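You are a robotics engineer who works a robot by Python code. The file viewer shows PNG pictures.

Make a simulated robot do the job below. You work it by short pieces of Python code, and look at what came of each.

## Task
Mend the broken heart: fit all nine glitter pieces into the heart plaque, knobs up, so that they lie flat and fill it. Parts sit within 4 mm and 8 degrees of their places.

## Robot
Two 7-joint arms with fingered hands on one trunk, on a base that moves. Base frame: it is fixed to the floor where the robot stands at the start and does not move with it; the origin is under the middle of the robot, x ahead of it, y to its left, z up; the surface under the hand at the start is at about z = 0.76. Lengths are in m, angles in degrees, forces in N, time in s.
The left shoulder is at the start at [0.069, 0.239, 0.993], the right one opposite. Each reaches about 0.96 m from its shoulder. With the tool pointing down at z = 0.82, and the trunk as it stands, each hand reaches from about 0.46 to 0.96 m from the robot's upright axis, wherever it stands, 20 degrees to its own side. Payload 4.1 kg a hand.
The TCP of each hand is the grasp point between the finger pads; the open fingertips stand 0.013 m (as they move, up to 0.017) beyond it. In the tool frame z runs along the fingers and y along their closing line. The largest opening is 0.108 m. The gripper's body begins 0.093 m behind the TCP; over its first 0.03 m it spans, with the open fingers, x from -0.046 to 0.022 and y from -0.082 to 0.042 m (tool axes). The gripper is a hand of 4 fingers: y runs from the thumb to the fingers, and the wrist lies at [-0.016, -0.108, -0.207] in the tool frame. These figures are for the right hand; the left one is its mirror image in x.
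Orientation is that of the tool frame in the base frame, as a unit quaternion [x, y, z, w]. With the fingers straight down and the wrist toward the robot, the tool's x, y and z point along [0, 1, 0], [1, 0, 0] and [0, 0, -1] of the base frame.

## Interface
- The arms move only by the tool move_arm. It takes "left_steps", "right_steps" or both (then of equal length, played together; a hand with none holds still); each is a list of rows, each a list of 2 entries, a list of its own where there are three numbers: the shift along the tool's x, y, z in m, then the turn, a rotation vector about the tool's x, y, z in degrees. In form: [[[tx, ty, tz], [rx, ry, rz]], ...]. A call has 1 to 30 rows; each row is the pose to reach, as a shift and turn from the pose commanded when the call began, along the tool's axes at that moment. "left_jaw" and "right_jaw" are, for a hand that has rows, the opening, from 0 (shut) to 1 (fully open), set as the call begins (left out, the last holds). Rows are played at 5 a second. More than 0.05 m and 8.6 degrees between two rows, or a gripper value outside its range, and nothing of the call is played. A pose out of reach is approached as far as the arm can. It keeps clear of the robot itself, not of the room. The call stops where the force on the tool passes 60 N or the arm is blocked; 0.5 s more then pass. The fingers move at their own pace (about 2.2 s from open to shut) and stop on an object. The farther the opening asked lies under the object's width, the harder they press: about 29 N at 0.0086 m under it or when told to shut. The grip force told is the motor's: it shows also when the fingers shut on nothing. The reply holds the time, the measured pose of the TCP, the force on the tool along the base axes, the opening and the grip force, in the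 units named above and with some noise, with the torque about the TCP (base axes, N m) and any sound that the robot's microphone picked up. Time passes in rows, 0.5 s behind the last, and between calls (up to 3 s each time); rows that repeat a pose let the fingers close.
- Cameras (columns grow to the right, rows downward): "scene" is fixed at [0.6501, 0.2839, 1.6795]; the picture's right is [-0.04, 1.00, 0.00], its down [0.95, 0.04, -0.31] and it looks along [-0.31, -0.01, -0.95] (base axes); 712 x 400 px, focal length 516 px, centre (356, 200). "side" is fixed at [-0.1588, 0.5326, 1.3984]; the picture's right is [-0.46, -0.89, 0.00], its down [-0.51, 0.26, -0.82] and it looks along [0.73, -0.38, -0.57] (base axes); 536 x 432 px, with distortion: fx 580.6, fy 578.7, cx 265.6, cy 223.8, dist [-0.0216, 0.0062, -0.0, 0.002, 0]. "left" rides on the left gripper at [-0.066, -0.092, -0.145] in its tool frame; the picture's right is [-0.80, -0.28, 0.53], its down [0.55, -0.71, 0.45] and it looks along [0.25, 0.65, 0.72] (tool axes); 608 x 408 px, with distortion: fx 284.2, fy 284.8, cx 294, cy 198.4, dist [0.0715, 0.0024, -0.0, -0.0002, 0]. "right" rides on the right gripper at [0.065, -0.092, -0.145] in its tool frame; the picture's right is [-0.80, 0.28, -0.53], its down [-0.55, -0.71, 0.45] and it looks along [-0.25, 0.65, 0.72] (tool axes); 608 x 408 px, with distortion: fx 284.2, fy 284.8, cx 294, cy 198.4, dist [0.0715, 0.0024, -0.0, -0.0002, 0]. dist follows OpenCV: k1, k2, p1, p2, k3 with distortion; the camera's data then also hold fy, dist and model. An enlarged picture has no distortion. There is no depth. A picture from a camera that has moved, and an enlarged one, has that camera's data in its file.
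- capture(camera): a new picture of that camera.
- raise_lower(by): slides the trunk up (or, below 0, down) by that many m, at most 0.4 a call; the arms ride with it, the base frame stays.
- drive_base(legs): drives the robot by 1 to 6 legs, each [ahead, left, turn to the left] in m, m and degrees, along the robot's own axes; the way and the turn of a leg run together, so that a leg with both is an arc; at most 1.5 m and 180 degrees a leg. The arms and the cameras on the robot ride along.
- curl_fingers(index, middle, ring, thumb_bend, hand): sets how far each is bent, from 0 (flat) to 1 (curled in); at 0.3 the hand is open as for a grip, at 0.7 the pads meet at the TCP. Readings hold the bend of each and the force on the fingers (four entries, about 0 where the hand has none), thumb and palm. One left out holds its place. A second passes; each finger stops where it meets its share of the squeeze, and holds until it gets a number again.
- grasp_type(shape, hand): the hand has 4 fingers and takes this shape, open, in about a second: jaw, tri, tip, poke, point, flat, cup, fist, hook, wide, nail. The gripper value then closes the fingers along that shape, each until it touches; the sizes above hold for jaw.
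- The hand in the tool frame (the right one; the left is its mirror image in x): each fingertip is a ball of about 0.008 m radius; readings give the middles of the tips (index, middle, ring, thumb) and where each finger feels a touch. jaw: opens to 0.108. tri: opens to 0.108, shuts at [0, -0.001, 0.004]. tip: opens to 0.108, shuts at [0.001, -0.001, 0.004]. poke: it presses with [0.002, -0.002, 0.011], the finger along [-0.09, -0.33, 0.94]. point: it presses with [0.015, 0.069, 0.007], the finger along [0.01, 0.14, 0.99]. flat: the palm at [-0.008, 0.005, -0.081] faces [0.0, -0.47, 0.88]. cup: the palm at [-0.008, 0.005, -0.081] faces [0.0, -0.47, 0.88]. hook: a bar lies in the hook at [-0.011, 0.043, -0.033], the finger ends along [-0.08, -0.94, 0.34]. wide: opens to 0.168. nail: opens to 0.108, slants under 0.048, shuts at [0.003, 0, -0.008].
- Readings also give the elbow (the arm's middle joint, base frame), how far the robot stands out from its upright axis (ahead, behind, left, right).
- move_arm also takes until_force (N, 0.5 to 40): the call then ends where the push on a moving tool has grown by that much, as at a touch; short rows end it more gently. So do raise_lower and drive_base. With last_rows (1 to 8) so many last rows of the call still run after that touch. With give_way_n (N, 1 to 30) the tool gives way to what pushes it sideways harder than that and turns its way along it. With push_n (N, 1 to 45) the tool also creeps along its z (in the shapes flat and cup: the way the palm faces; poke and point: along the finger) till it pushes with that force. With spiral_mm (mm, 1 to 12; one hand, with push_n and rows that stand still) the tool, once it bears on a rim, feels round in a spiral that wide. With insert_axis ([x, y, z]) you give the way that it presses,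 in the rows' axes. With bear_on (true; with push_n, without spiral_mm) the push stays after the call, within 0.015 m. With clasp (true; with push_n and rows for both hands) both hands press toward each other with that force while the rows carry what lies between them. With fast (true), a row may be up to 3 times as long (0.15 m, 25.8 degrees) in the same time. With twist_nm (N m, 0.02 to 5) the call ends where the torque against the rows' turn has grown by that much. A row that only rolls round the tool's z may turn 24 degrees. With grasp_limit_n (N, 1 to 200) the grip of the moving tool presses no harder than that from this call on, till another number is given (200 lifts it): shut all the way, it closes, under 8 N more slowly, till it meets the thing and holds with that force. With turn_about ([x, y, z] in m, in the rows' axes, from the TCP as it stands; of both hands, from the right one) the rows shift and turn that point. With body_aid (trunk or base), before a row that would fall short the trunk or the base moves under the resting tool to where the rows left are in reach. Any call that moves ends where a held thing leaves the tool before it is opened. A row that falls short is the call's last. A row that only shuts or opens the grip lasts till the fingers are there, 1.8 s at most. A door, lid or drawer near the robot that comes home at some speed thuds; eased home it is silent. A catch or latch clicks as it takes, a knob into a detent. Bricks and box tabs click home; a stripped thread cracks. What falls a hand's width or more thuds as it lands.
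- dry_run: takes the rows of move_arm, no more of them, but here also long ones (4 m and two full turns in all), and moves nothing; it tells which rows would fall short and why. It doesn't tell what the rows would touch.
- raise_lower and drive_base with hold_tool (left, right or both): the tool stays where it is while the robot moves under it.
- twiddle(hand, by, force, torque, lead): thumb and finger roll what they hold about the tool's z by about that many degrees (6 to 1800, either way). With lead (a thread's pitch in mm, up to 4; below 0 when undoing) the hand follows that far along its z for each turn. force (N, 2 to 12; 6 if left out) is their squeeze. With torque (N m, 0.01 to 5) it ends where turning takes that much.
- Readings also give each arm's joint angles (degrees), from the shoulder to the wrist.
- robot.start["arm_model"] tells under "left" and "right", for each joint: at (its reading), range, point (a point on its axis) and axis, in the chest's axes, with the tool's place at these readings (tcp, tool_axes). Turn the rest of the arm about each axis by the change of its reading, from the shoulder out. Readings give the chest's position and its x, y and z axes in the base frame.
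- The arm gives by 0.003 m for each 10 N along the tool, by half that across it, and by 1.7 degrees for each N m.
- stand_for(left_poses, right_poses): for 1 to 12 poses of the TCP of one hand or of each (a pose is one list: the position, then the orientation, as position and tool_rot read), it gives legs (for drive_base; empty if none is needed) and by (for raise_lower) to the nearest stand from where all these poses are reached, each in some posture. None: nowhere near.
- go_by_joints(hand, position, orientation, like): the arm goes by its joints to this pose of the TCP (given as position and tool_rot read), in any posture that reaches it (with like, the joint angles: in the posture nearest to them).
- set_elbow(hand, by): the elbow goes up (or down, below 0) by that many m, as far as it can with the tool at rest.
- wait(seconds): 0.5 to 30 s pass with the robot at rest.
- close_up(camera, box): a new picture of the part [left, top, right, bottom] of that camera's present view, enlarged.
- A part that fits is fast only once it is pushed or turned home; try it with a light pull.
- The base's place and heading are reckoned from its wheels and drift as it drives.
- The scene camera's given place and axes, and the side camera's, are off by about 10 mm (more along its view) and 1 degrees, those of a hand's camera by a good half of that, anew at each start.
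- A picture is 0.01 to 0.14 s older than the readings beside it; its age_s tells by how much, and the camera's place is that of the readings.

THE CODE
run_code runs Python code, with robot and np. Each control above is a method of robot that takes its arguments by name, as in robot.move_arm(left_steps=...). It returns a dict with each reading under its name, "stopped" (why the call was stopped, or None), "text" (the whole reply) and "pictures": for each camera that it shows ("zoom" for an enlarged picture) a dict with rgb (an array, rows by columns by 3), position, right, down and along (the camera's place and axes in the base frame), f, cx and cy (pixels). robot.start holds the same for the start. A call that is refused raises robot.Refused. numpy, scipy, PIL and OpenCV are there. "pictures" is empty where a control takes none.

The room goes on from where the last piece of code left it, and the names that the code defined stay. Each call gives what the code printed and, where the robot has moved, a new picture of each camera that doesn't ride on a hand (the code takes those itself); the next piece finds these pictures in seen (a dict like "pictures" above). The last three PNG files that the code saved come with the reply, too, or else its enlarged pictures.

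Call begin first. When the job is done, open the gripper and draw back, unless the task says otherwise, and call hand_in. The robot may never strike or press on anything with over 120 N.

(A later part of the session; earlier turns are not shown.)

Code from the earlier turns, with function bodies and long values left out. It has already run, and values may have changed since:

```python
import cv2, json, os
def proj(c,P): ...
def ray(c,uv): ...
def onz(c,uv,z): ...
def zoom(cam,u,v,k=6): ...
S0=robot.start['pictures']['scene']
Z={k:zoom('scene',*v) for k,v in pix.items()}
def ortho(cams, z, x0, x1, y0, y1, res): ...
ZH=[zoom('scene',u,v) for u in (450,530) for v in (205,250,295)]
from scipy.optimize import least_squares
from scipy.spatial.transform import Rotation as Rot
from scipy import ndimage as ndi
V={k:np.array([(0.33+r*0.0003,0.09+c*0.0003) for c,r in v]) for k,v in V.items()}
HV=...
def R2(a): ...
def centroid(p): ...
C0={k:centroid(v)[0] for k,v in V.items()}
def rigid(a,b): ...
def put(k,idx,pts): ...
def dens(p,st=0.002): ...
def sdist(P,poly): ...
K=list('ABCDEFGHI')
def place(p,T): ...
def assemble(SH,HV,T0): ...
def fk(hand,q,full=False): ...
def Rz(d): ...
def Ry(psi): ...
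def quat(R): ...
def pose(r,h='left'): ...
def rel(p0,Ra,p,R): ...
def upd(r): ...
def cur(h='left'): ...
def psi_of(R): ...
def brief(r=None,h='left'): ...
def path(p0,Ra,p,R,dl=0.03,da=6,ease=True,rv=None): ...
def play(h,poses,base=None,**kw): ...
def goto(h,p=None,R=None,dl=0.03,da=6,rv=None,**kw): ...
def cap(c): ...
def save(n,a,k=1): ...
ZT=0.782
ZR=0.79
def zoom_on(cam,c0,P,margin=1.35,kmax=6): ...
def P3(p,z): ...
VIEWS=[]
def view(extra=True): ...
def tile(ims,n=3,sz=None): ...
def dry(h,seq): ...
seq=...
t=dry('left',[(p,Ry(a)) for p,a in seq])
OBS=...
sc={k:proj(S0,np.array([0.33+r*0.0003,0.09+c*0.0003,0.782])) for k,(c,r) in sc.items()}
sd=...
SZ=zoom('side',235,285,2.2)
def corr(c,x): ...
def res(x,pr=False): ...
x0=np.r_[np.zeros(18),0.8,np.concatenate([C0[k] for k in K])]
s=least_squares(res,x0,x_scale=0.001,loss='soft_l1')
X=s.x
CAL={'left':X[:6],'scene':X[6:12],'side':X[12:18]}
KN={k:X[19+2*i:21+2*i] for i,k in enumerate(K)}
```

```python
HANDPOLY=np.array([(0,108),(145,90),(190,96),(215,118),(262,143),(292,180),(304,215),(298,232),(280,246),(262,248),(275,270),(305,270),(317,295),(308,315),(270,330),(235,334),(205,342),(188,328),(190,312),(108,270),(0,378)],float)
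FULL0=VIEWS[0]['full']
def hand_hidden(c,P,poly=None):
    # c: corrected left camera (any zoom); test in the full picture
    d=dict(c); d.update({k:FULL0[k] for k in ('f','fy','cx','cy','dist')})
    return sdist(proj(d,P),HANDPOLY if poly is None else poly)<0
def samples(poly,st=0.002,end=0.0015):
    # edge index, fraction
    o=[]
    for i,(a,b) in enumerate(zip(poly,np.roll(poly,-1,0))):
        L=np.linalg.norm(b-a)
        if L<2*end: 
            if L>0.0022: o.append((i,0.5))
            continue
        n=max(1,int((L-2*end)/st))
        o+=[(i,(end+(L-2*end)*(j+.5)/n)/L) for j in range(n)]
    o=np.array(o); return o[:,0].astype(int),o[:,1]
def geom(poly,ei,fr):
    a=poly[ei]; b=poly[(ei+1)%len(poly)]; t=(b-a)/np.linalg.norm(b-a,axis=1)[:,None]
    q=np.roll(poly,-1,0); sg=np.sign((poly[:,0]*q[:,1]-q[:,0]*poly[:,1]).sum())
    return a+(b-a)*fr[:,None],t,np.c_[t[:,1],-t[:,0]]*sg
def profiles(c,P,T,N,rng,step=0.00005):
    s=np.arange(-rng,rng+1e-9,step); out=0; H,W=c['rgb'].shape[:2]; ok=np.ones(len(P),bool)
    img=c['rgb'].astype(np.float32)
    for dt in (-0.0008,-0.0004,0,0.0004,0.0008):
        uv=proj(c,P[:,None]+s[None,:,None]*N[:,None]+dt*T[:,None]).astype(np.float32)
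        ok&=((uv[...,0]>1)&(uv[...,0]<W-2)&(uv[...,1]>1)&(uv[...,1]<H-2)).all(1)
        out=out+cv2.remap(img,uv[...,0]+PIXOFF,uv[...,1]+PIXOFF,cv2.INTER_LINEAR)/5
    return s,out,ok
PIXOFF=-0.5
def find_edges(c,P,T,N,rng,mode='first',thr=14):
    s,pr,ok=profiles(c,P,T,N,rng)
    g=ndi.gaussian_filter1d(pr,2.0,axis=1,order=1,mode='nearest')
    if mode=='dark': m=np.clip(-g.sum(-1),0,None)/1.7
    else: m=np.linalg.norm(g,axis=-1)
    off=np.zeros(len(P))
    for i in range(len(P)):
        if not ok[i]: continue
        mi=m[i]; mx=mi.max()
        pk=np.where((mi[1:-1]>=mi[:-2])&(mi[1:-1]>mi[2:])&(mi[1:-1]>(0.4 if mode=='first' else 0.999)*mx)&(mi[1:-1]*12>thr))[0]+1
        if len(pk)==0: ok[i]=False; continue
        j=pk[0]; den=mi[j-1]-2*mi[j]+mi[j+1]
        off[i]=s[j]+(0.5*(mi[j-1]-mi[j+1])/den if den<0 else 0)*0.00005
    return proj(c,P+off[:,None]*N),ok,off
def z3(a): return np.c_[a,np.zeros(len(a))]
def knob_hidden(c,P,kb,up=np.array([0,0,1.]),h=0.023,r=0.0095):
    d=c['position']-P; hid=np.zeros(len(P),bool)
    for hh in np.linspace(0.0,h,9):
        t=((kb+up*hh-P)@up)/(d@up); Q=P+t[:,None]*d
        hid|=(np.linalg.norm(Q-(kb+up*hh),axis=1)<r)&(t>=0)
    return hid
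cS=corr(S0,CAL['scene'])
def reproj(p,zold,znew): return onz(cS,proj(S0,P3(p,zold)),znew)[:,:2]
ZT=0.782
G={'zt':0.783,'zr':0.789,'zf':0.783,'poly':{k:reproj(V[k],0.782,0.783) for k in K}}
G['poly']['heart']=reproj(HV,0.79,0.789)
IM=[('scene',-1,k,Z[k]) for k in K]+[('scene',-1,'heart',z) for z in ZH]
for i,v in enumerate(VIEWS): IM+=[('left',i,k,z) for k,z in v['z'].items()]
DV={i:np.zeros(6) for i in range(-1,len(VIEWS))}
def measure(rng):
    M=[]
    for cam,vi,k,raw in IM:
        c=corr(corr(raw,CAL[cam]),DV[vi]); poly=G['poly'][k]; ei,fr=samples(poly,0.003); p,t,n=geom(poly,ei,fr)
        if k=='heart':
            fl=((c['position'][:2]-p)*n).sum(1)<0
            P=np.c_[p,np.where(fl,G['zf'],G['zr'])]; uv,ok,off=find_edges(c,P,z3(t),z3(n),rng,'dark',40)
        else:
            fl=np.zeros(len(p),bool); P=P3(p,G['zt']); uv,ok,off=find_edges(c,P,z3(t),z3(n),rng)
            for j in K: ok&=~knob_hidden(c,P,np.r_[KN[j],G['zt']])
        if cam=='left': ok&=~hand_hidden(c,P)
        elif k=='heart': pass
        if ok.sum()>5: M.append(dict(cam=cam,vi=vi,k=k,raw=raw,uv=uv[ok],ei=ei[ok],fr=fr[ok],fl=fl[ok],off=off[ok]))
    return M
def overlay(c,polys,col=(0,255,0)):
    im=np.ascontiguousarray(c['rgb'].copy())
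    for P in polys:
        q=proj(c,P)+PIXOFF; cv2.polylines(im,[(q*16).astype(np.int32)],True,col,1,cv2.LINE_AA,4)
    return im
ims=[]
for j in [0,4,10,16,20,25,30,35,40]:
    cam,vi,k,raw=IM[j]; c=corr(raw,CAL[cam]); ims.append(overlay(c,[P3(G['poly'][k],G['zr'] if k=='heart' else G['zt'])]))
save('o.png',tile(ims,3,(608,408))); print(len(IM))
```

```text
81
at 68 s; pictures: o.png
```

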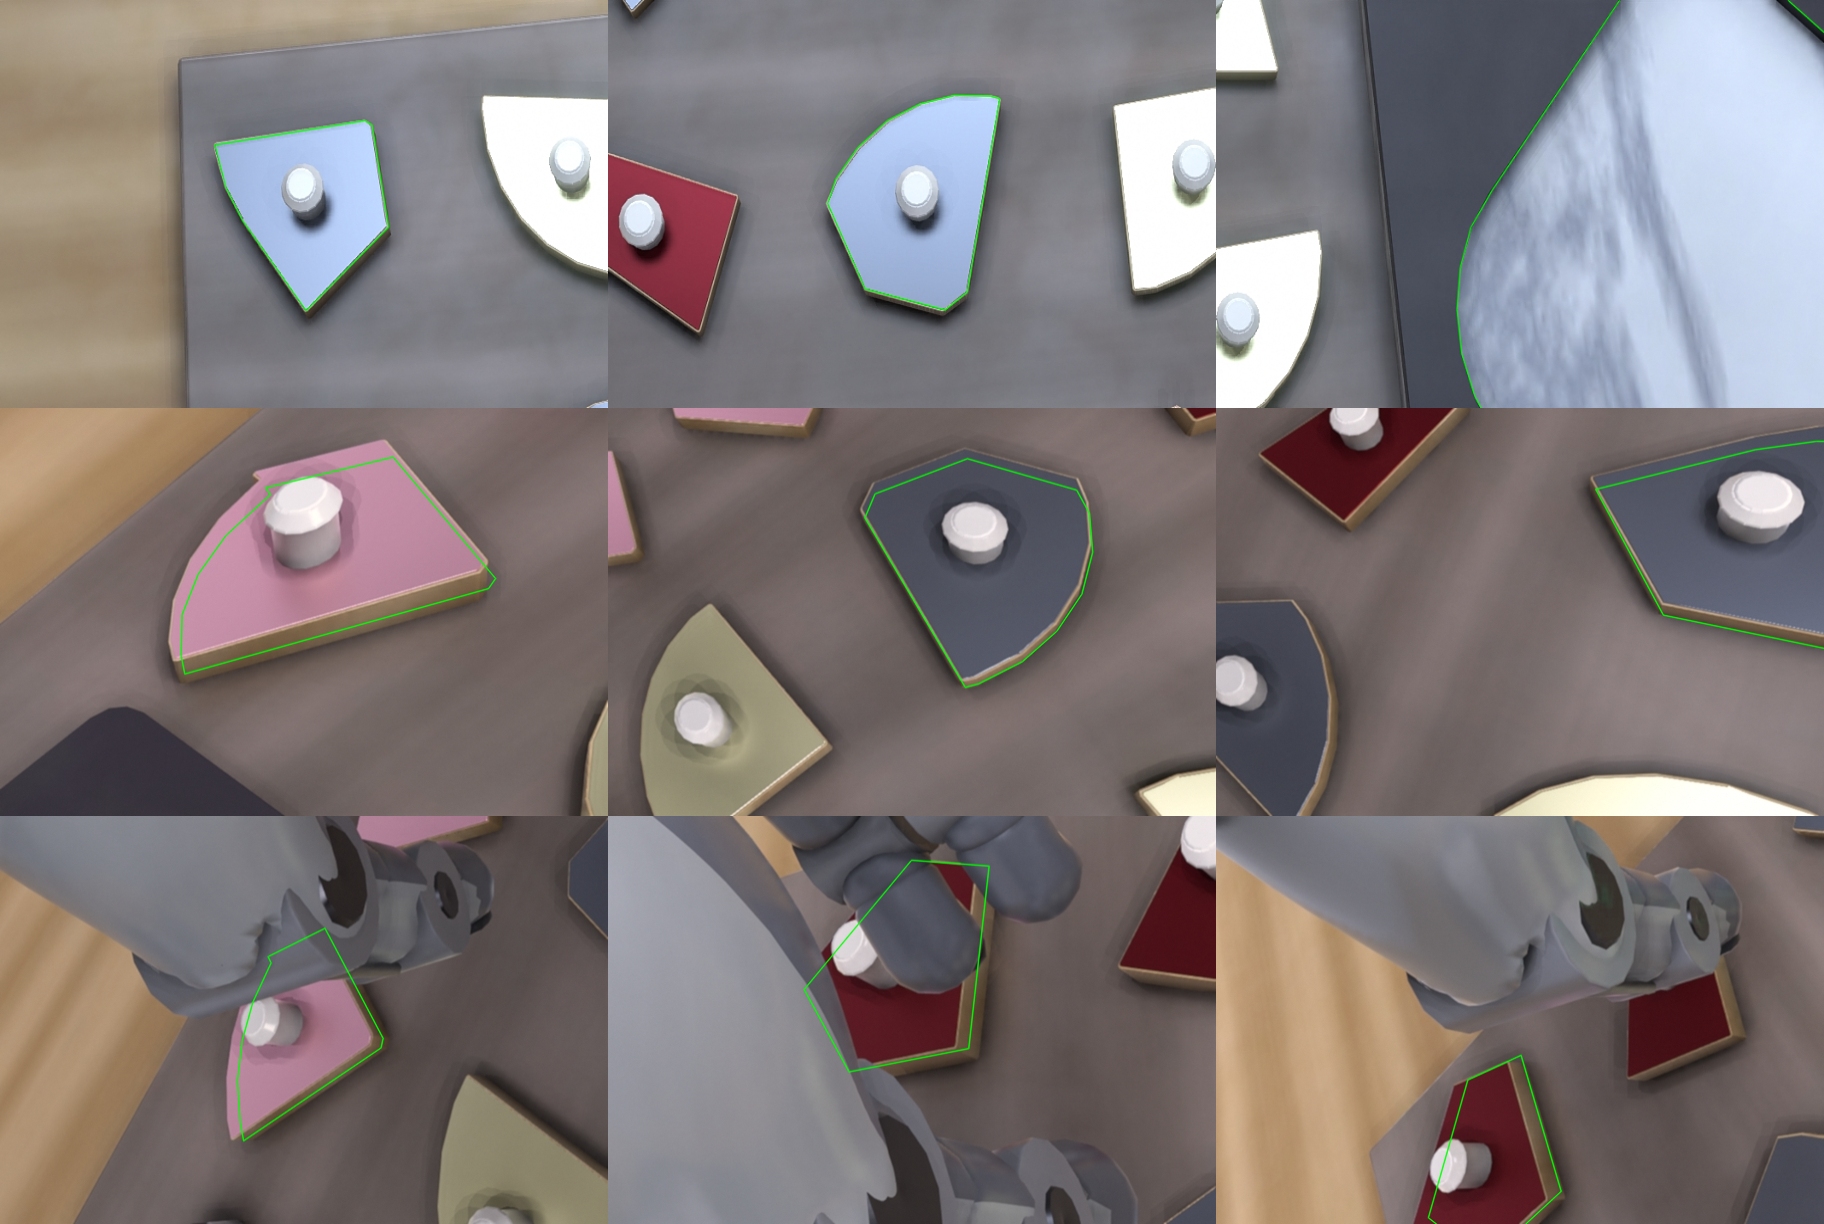

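```python
from scipy.sparse import lil_matrix
KK=K+['heart']
G={'zt':0.787,'zr':0.792,'zf':0.786,'poly':{k:reproj(V[k],0.782,0.787) for k in K}}
G['poly']['heart']=reproj(HV,0.79,0.792)
def ba(M,jit=1.0,vert=True):
    nv=len(VIEWS); idx={}; n=15
    for k in KK: idx[k]=slice(n,n+G['poly'][k].size); n+=G['poly'][k].size
    iv=n; n+=6*nv
    x0=np.r_[CAL['left'],CAL['scene'],G['zt'],G['zr'],G['zf'],np.concatenate([G['poly'][k].ravel() for k in KK]),np.concatenate([DV[i] for i in range(nv)])]
    def one(x,m):
        c=corr(m['raw'],x[:6] if m['cam']=='left' else x[6:12])
        if m['vi']>=0: c=corr(c,x[iv+6*m['vi']:iv+6*m['vi']+6])
        p,t,nn=geom(x[idx[m['k']]].reshape(-1,2),m['ei'],m['fr'])
        z=np.where(m['fl'],x[14],x[13]) if m['k']=='heart' else np.full(len(p),x[12])
        Q=onz(c,m['uv'],z)
        return ((Q[:,:2]-p)*nn).sum(1)/0.0003*(0.6 if m['cam']=='left' else 1)
    w=np.array([.01]*3+[.017]*3); wj=np.tile(np.array([.00015]*3+[.0005]*3),nv)*jit
    def res(x): return np.r_[np.concatenate([one(x,m) for m in M]),x[:6]/w,x[6:12]/w,(x[15:iv]-x0[15:iv])/0.003,x[iv:]/wj]
    def jac(x):
        r0=res(x); J=np.zeros((len(r0),n)); a=0
        for m in M:
            b=a+len(m['uv']); cols=list(range(6) if m['cam']=='left' else range(6,12))+[12,13,14]+list(range(idx[m['k']].start,idx[m['k']].stop))
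            if m['vi']>=0: cols+=list(range(iv+6*m['vi'],iv+6*m['vi']+6))
            for j in cols:
                y=x.copy(); y[j]+=1e-6; J[a:b,j]=(one(y,m)-r0[a:b])/1e-6
            a=b
        d=np.r_[1/w,1/w,np.full(iv-15,1/0.003),1/wj]; cols=np.r_[np.arange(12),np.arange(15,n)]
        J[a+np.arange(len(d)),cols]=d
        return r0,J,a
    x=x0.copy()
    for it in range(3):
        r,J,a=jac(x)
        dx=np.zeros(n)
        for _ in range(5):
            rr=r+J@dx; wt=np.ones(len(r)); wt[:a]=1/(1+(rr[:a]/1.0)**2)
            dx=-np.linalg.solve(J.T@(J*wt[:,None]),J.T@(wt*r))
        x+=dx
    CAL['left'],CAL['scene']=x[:6],x[6:12]; G['zt'],G['zr'],G['zf']=x[12:15]
    for k in KK: G['poly'][k]=x[idx[k]].reshape(-1,2)
    for i in range(nv): DV[i]=x[iv+6*i:iv+6*i+6]
    r=res(x)[:a]; print('n',a,'median |r| mm',np.median(np.abs(r))*0.3/0.6,'z',x[12:15].round(4))
for rng,jit in [(0.003,0.05),(0.002,0.05),(0.0015,0.3),(0.0012,0.5)]:
    M=measure(rng); ba(M,jit)
for k,v in CAL.items(): print(k,(v[:3]*1000).round(2),np.degrees(v[3:]).round(3))
for i in range(len(VIEWS)): print(i,(DV[i][:3]*1000).round(2),np.degrees(DV[i][3:]).round(3))
ims=[]
for j in [0,4,10,15,16,17,18,20,25,30,35,40]:
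    cam,vi,k,raw=IM[j]; c=corr(raw,CAL[cam]); ims.append(overlay(c,[P3(G['poly'][k],G['zr'] if k=='heart' else G['zt'])]))
save('o.png',tile(ims,3,(608,408)))
```

```text
n 2709 median |r| mm 0.2251183589004913 z [0.828  0.8404 0.832 ]
n 2847 median |r| mm 0.232583308144787 z [0.8291 0.8418 0.8345]
n 2804 median |r| mm 0.1842255298779199 z [0.8193 0.8306 0.8245]
n 2800 median |r| mm 0.1499159775972012 z [0.8072 0.8184 0.8122]
left [ -9.37  -7.18 -12.71] [ 0.096  0.042 -0.06 ]
scene [ -5.01  -5.25 -30.43] [-0.134 -0.404  0.434]
side [ 5.44  2.15 12.  ] [-0.018  0.343 -0.019]
0 [ 0.16 -0.14 -0.06] [ 0.026  0.034 -0.012]
1 [-0.09  0.09 -0.04] [-0.016 -0.015  0.01 ]
2 [0. 0. 0.] [0. 0. 0.]
3 [ 0.   -0.13 -0.03] [ 0.018  0.003 -0.016]
4 [ 0.03 -0.09 -0.08] [ 0.013  0.009 -0.018]
5 [-0.11  0.17 -0.02] [-0.023 -0.019  0.017]
6 [-0.32 -0.23 -0.02] [ 0.041 -0.052  0.01 ]
7 [ 0.04 -0.16  0.07] [0.034 0.008 0.004]
8 [ 0.28  0.25 -0.05] [-0.04   0.055 -0.005]
9 [ 0.15 -0.14  0.1 ] [0.029 0.036 0.002]
10 [-0.12 -0.08  0.  ] [ 0.017 -0.026  0.015]
11 [-0.09  0.09 -0.01] [-0.024 -0.036 -0.016]
12 [0.07 0.38 0.12] [-0.075  0.003  0.009]
at 68 s; pictures: o.png
```

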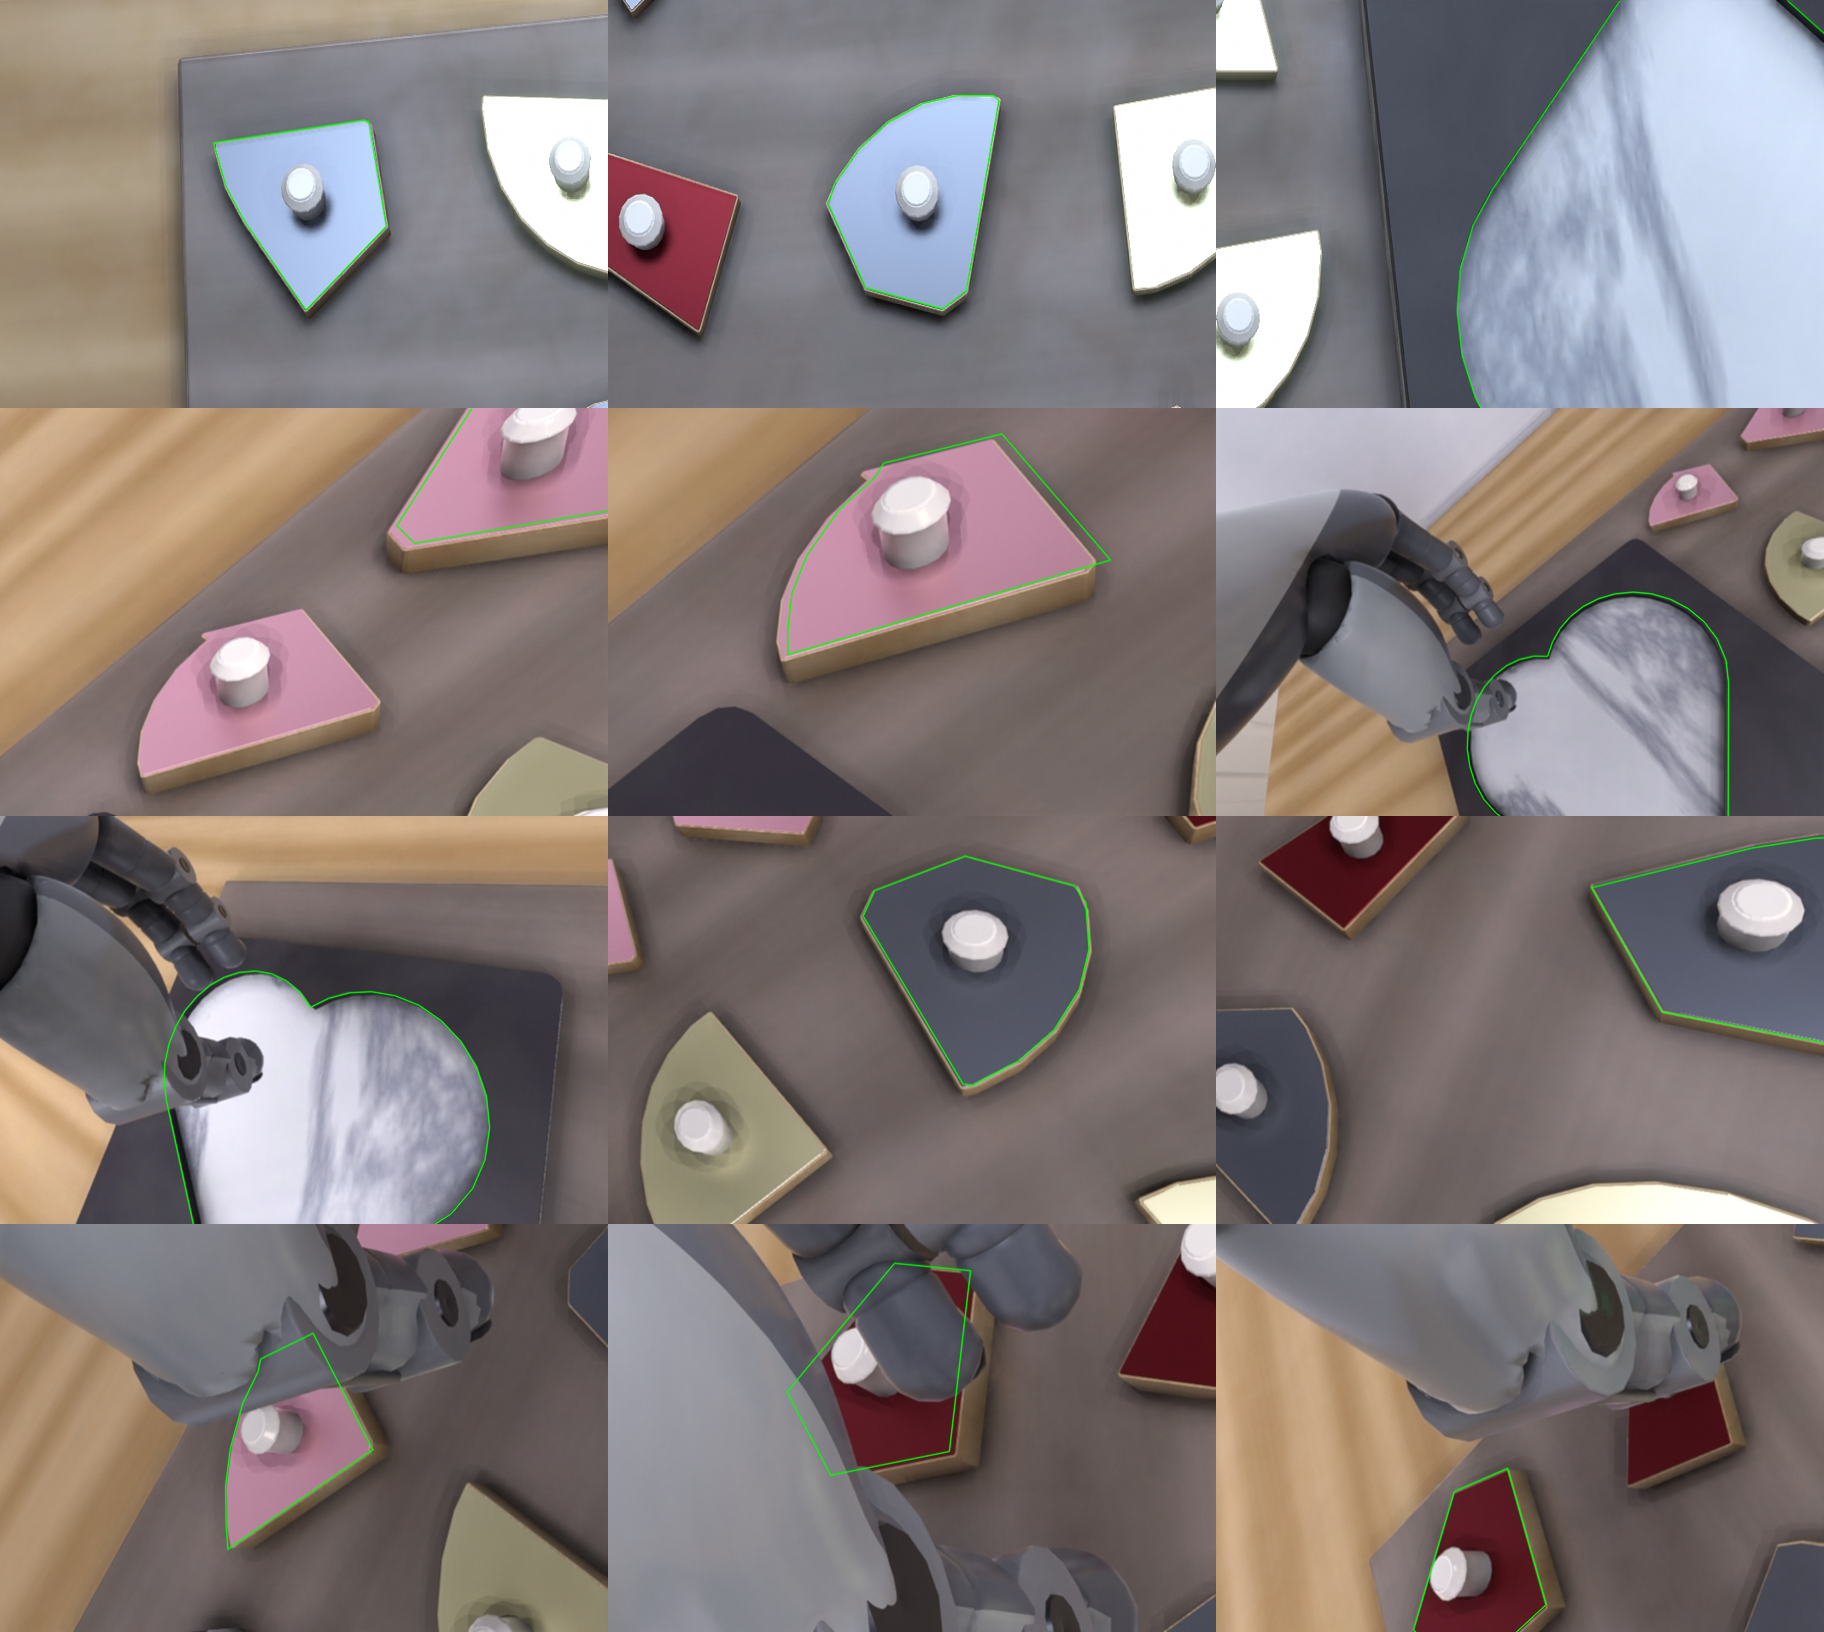

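```python
CAL={'left':X[:6].copy(),'scene':X[6:12].copy(),'side':X[12:18].copy()}
V_old=V; V={k:reproj(V_old[k],0.782,0.787) for k in K}; HV_old=HV; HV=reproj(HV_old,0.79,0.798); ZT=0.787; ZR=0.798
def tilt(psi,ax,a): return Ry(psi)@Rot.from_euler(ax,a,degrees=True).as_matrix()
seq=[((0.55,0.40,0.90),tilt(-30,'x',-25)),((0.54,0.33,0.90),tilt(-30,'y',25)),((0.54,0.33,0.90),tilt(-30,'y',-20)),((0.50,0.30,0.90),tilt(-50,'x',20)),((0.52,0.33,0.86),tilt(-30,'x',0)),((0.50,0.52,0.87),Ry(0)),((0.50,0.52,0.92),Ry(0))]
t=dry('left',seq); print(t)
if 'every row' in t:
    for p,R in seq:
        goto('left',p,R); brief(); view()
    save('l.png',tile([v['full'] for v in VIEWS[13:]]))
```

```text
every row is in reach
left p [0.5507 0.3984 0.9001] psi -29.8 z-axis [ 0.364 -0.203 -0.909] F [0.4, 0.3, 0.1] open 0.034 gf 0.1 q [3.3, 122.7, -14.7, 128.9, 123.7, -0.6, -13.1] elb [0.0969, 0.5649, 1.1981] chest z 0.9975 stopped None
    ["left joints allow a turn about the tool's z of: [200.0, -30.0]"]
left p [0.5461 0.3707 0.9   ] psi -31.5 z-axis [ 0.307  0.038 -0.951] F [-0.8, 0.8, 0.9] open 0.034 gf 0.1 q [-12.8, 146.7, -0.4, 129.3, 160.4, 6.5, -38.4] elb [0.1497, 0.4515, 1.307] chest z 0.9978 stopped None
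    ['left hand out of reach, approached as far as the arm can: row 4 (row 4: joint 2, 5 at its end (1 is at the shoulder); short by 0.005 m and 3.0 degrees)', "left joints allow a turn about the tool's z of: [200.0, 0.0]"]
left p [0.542  0.33   0.8986] psi -30.0 z-axis [-0.17  -0.294 -0.941] F [-0.3, 0.0, -0.7] open 0.034 gf 0.0 q [-36.4, 131.0, 33.3, 110.6, 151.4, -34.9, -14.2] elb [0.1764, 0.5304, 1.2195] chest z 0.9976 stopped None
    ["left joints allow a turn about the tool's z of: [30.0, -30.0]"]
left p [0.4999 0.3006 0.9008] psi -49.9 z-axis [-0.224  0.262 -0.939] F [-0.9, 0.0, -0.2] open 0.034 gf 0.1 q [-38.3, 137.7, 45.4, 120.7, 125.0, -50.8, -4.2] elb [0.2061, 0.4974, 1.2423] chest z 0.9975 stopped None
    ["left joints allow a turn about the tool's z of: [60.0, -90.0]"]
left p [0.5174 0.3301 0.8591] psi -30.3 z-axis [-0.005  0.001 -1.   ] F [-0.6, -0.2, -0.1] open 0.034 gf 0.0 q [-34.4, 124.4, 28.2, 132.6, 86.9, -28.0, 31.7] elb [0.1526, 0.5569, 1.1936] chest z 0.9975 stopped None
    ["left joints allow a turn about the tool's z of: [0.0, -120.0]"]
left p [0.5011 0.5212 0.8701] psi 0.3 z-axis [ 0.004 -0.004 -1.   ] F [-0.3, -0.4, -0.4] open 0.034 gf 0.0 q [-29.4, 96.4, 32.8, 124.5, 78.1, -57.5, 36.2] elb [0.0568, 0.6181, 1.0541] chest z 0.9974 stopped None
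    ["left joints allow a turn about the tool's z of: [40.0, -150.0]"]
left p [0.4983 0.5198 0.9215] psi -0.2 z-axis [ 0.006  0.006 -1.   ] F [0.2, 0.0, 0.9] open 0.034 gf 0.1 q [-26.4, 96.8, 39.2, 123.1, 84.2, -65.1, 33.3] elb [0.0623, 0.6179, 1.0618] chest z 0.9974 stopped None
    ["left joints allow a turn about the tool's z of: [190.0, -150.0]"]
at 85 s; pictures: scene, side, l.png
```

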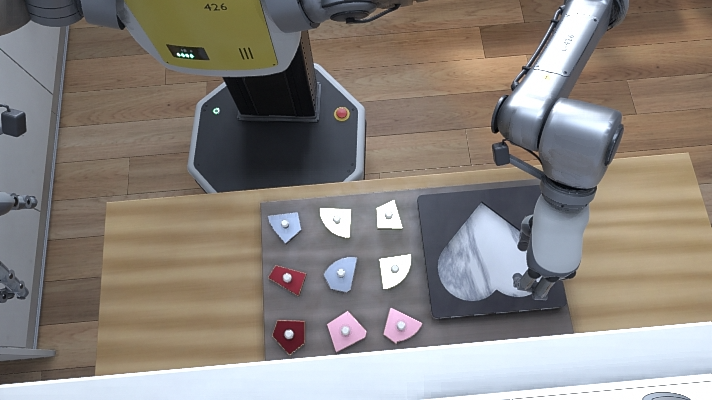

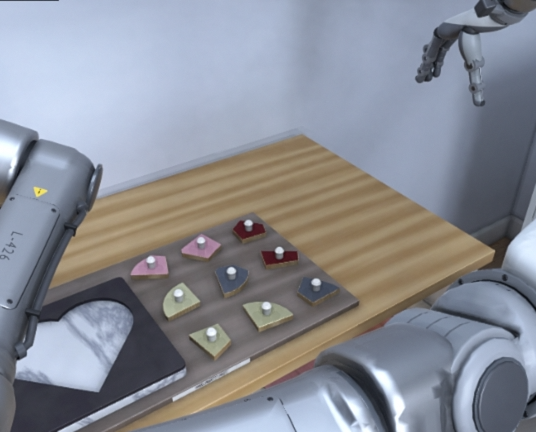

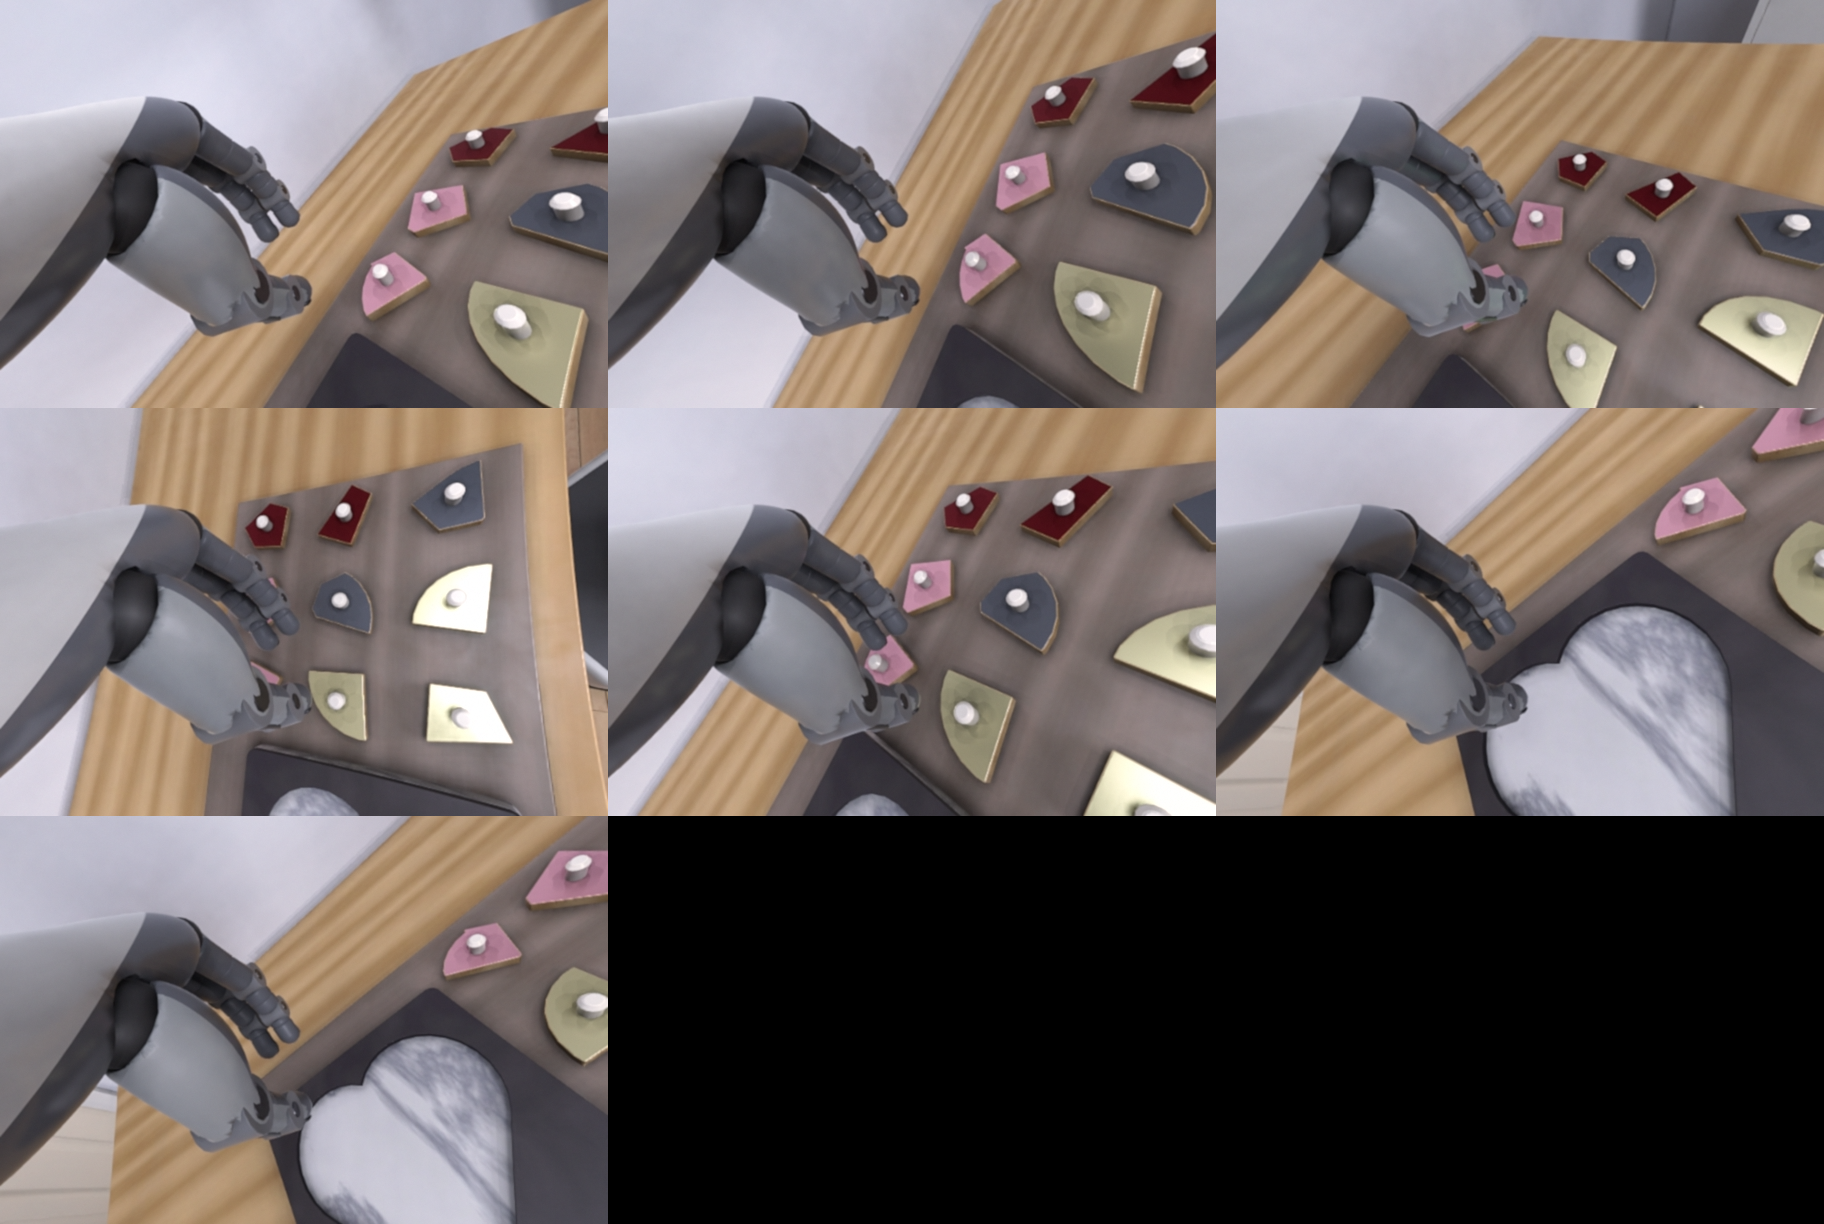

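```python
IM=[('scene',-1,k,Z[k]) for k in K]+[('scene',-1,'heart',z) for z in ZH]
for i,v in enumerate(VIEWS): IM+=[('left',i,k,z) for k,z in v['z'].items()]
DV={i:np.zeros(6) for i in range(-1,len(VIEWS))}
G={'zt':0.787,'zr':0.798,'zf':0.792,'poly':{k:V[k].copy() for k in K}}; G['poly']['heart']=HV.copy()
def line_res(c,P,T,uv):
    a=proj(c,P); b=proj(c,P+T*0.001); t=b-a; t/=np.linalg.norm(t,axis=1)[:,None]
    d=uv-a; return d[:,0]*t[:,1]-d[:,1]*t[:,0]
def ba(M,jit=1.0,vw=0.003,its=2):
    nv=len(VIEWS); idx={}; n=15
    for k in KK: idx[k]=slice(n,n+G['poly'][k].size); n+=G['poly'][k].size
    iv=n; n+=6*nv
    x0=np.r_[CAL['left'],CAL['scene'],G['zt'],G['zr'],G['zf'],np.concatenate([G['poly'][k].ravel() for k in KK]),np.concatenate([DV[i] for i in range(nv)])]
    def one(x,m):
        c=corr(m['raw'],x[:6] if m['cam']=='left' else x[6:12])
        if m['vi']>=0: c=corr(c,x[iv+6*m['vi']:iv+6*m['vi']+6])
        p,t,nn=geom(x[idx[m['k']]].reshape(-1,2),m['ei'],m['fr'])
        z=np.where(m['fl'],x[14],x[13]) if m['k']=='heart' else np.full(len(p),x[12])
        return line_res(c,np.c_[p,z],z3(t),m['uv'])/m['sig']
    for m in M:
        c=corr(m['raw'],CAL[m['cam']]); p=G['poly'][m['k']].mean(0); dd=(np.r_[p,0.79]-c['position'])@c['along']
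        m['sig']=np.hypot(0.5,0.0002*c['f']/dd)
    w=np.array([.01]*3+[.017]*3); wj=np.tile(np.array([.001]*3+[.004]*3),nv)*jit
    def res(x): return np.r_[np.concatenate([one(x,m) for m in M]),x[:6]/w,x[6:12]/w,(x[15:iv]-x0[15:iv])/vw,x[iv:]/wj]
    def jac(x):
        r0=res(x); J=np.zeros((len(r0),n)); a=0
        for m in M:
            b=a+len(m['uv']); cols=list(range(6) if m['cam']=='left' else range(6,12))+[12,13,14]+list(range(idx[m['k']].start,idx[m['k']].stop))
            if m['vi']>=0: cols+=list(range(iv+6*m['vi'],iv+6*m['vi']+6))
            for j in cols:
                y=x.copy(); y[j]+=1e-6; J[a:b,j]=(one(y,m)-r0[a:b])/1e-6
            a=b
        d=np.r_[1/w,1/w,np.full(iv-15,1/vw),1/wj]; cols=np.r_[np.arange(12),np.arange(15,n)]
        J[a+np.arange(len(d)),cols]=d
        return r0,J,a
    x=x0.copy()
    for it in range(its):
        r,J,a=jac(x); dx=np.zeros(n)
        for sc_ in (8,4,2,1.5,1.5,1.5):
            rr=r+J@dx; wt=np.ones(len(r)); wt[:a]=0.3/(1+(rr[:a]/sc_)**2)
            dx=-np.linalg.solve(J.T@(J*wt[:,None]),J.T@(wt*r))
        x+=dx
    CAL['left'],CAL['scene']=x[:6],x[6:12]; G['zt'],G['zr'],G['zf']=x[12:15]
    for k in KK: G['poly'][k]=x[idx[k]].reshape(-1,2)
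    for i in range(nv): DV[i]=x[iv+6*i:iv+6*i+6]
    r=res(x)[:a]; print('n',a,'median |r|',np.median(np.abs(r)),'frac>2',np.mean(np.abs(r)>2),'z',x[12:15].round(4))
for rng,jit,vw in [(0.005,0.7,0.0002),(0.004,0.7,0.0002),(0.0025,0.7,0.0003),(0.0015,0.7,0.0005),(0.0012,0.7,0.0005)]:
    M=measure(rng); ba(M,jit,vw)
for k,v in CAL.items(): print(k,(v[:3]*1000).round(2),np.degrees(v[3:]).round(3))
for i in range(len(VIEWS)):
    c0=corr(VIEWS[i]['full'],CAL['left']); c1=corr(c0,DV[i]); A0=np.stack([c0['right'],c0['down'],c0['along']],1);A1=np.stack([c1['right'],c1['down'],c1['along']],1)
    p=VIEWS[i]['pose'][0]; p1=A1@A0.T@(p-c0['position'])+c1['position']
    print(i,'tcp err mm',((p1-p)*1000).round(2),'rot',Rot.from_matrix(A1@A0.T).as_rotvec(degrees=True).round(2))
ims=[]
for j in [0,4,10,15,16,17,18,20,25,30,90,100]:
    cam,vi,k,raw=IM[j]; c=corr(corr(raw,CAL[cam]),DV[vi]); ims.append(overlay(c,[P3(G['poly'][k],G['zr'] if k=='heart' else G['zt'])]))
save('o.png',tile(ims,3,(608,408)))
```

```text
n 4584 median |r| 0.3196407033343867 frac>2 0.03773996509598604 z [0.783  0.7937 0.7877]
n 4581 median |r| 0.26642178305153524 frac>2 0.03143418467583497 z [0.7831 0.7937 0.7877]
n 4590 median |r| 0.25510201057574733 frac>2 0.03028322440087146 z [0.7831 0.7938 0.7876]
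n 4595 median |r| 0.25417313795866614 frac>2 0.028073993471164307 z [0.7831 0.794  0.7876]
n 4599 median |r| 0.2548998089279687 frac>2 0.0258751902587519 z [0.7832 0.7941 0.7876]
left [3.84 3.78 4.25] [ 0.163  0.002 -0.027]
scene [-2.04  1.81 -8.21] [-0.146 -0.579  0.49 ]
side [ 5.44  2.15 12.  ] [-0.018  0.343 -0.019]
0 tcp err mm [-0.53 -1.1   0.17] rot [-0.13  0.02 -0.02]
1 tcp err mm [-0.47  0.26 -0.05] rot [0.02 0.06 0.04]
2 tcp err mm [0. 0. 0.] rot [-0. -0. -0.]
3 tcp err mm [ 0.52 -0.08  0.29] rot [-0.02 -0.09  0.01]
4 tcp err mm [0.05 0.07 0.21] rot [-0.03  0.01  0.08]
5 tcp err mm [0.02 0.68 0.26] rot [ 0.03 -0.02  0.01]
6 tcp err mm [ 0.18 -0.07  1.5 ] rot [-0.12 -0.11 -0.09]
7 tcp err mm [-0.38 -0.44 -0.22] rot [-0.08 -0.06 -0.1 ]
8 tcp err mm [ 0.16  0.46 -0.69] rot [ 0.16 -0.08 -0.08]
9 tcp err mm [-0.51 -0.6  -0.56] rot [ 0.07 -0.1  -0.01]
10 tcp err mm [-0.05 -0.79  0.1 ] rot [0.02 0.02 0.04]
11 tcp err mm [-0.05  0.44 -0.09] rot [-0.02 -0.05  0.18]
12 tcp err mm [ 0.11  0.87 -1.22] rot [-0.03 -0.03  0.04]
13 tcp err mm [0.3  0.28 0.75] rot [ 0.02 -0.02  0.01]
14 tcp err mm [0.09 0.24 0.06] rot [0.04 0.03 0.03]
15 tcp err mm [ 0.64 -0.24  0.48] rot [-0.16 -0.11 -0.04]
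16 tcp err mm [-0.38 -0.02 -1.05] rot [0.03 0.04 0.02]
17 tcp err mm [-0.82  0.14  0.88] rot [-0.    0.02  0.01]
18 tcp err mm [-0.69  0.17 -0.07] rot [ 0.05  0.1  -0.08]
19 tcp err mm [ 0.28 -0.58 -0.63] rot [-0.07 -0.    0.02]
at 85 s; pictures: o.png
```

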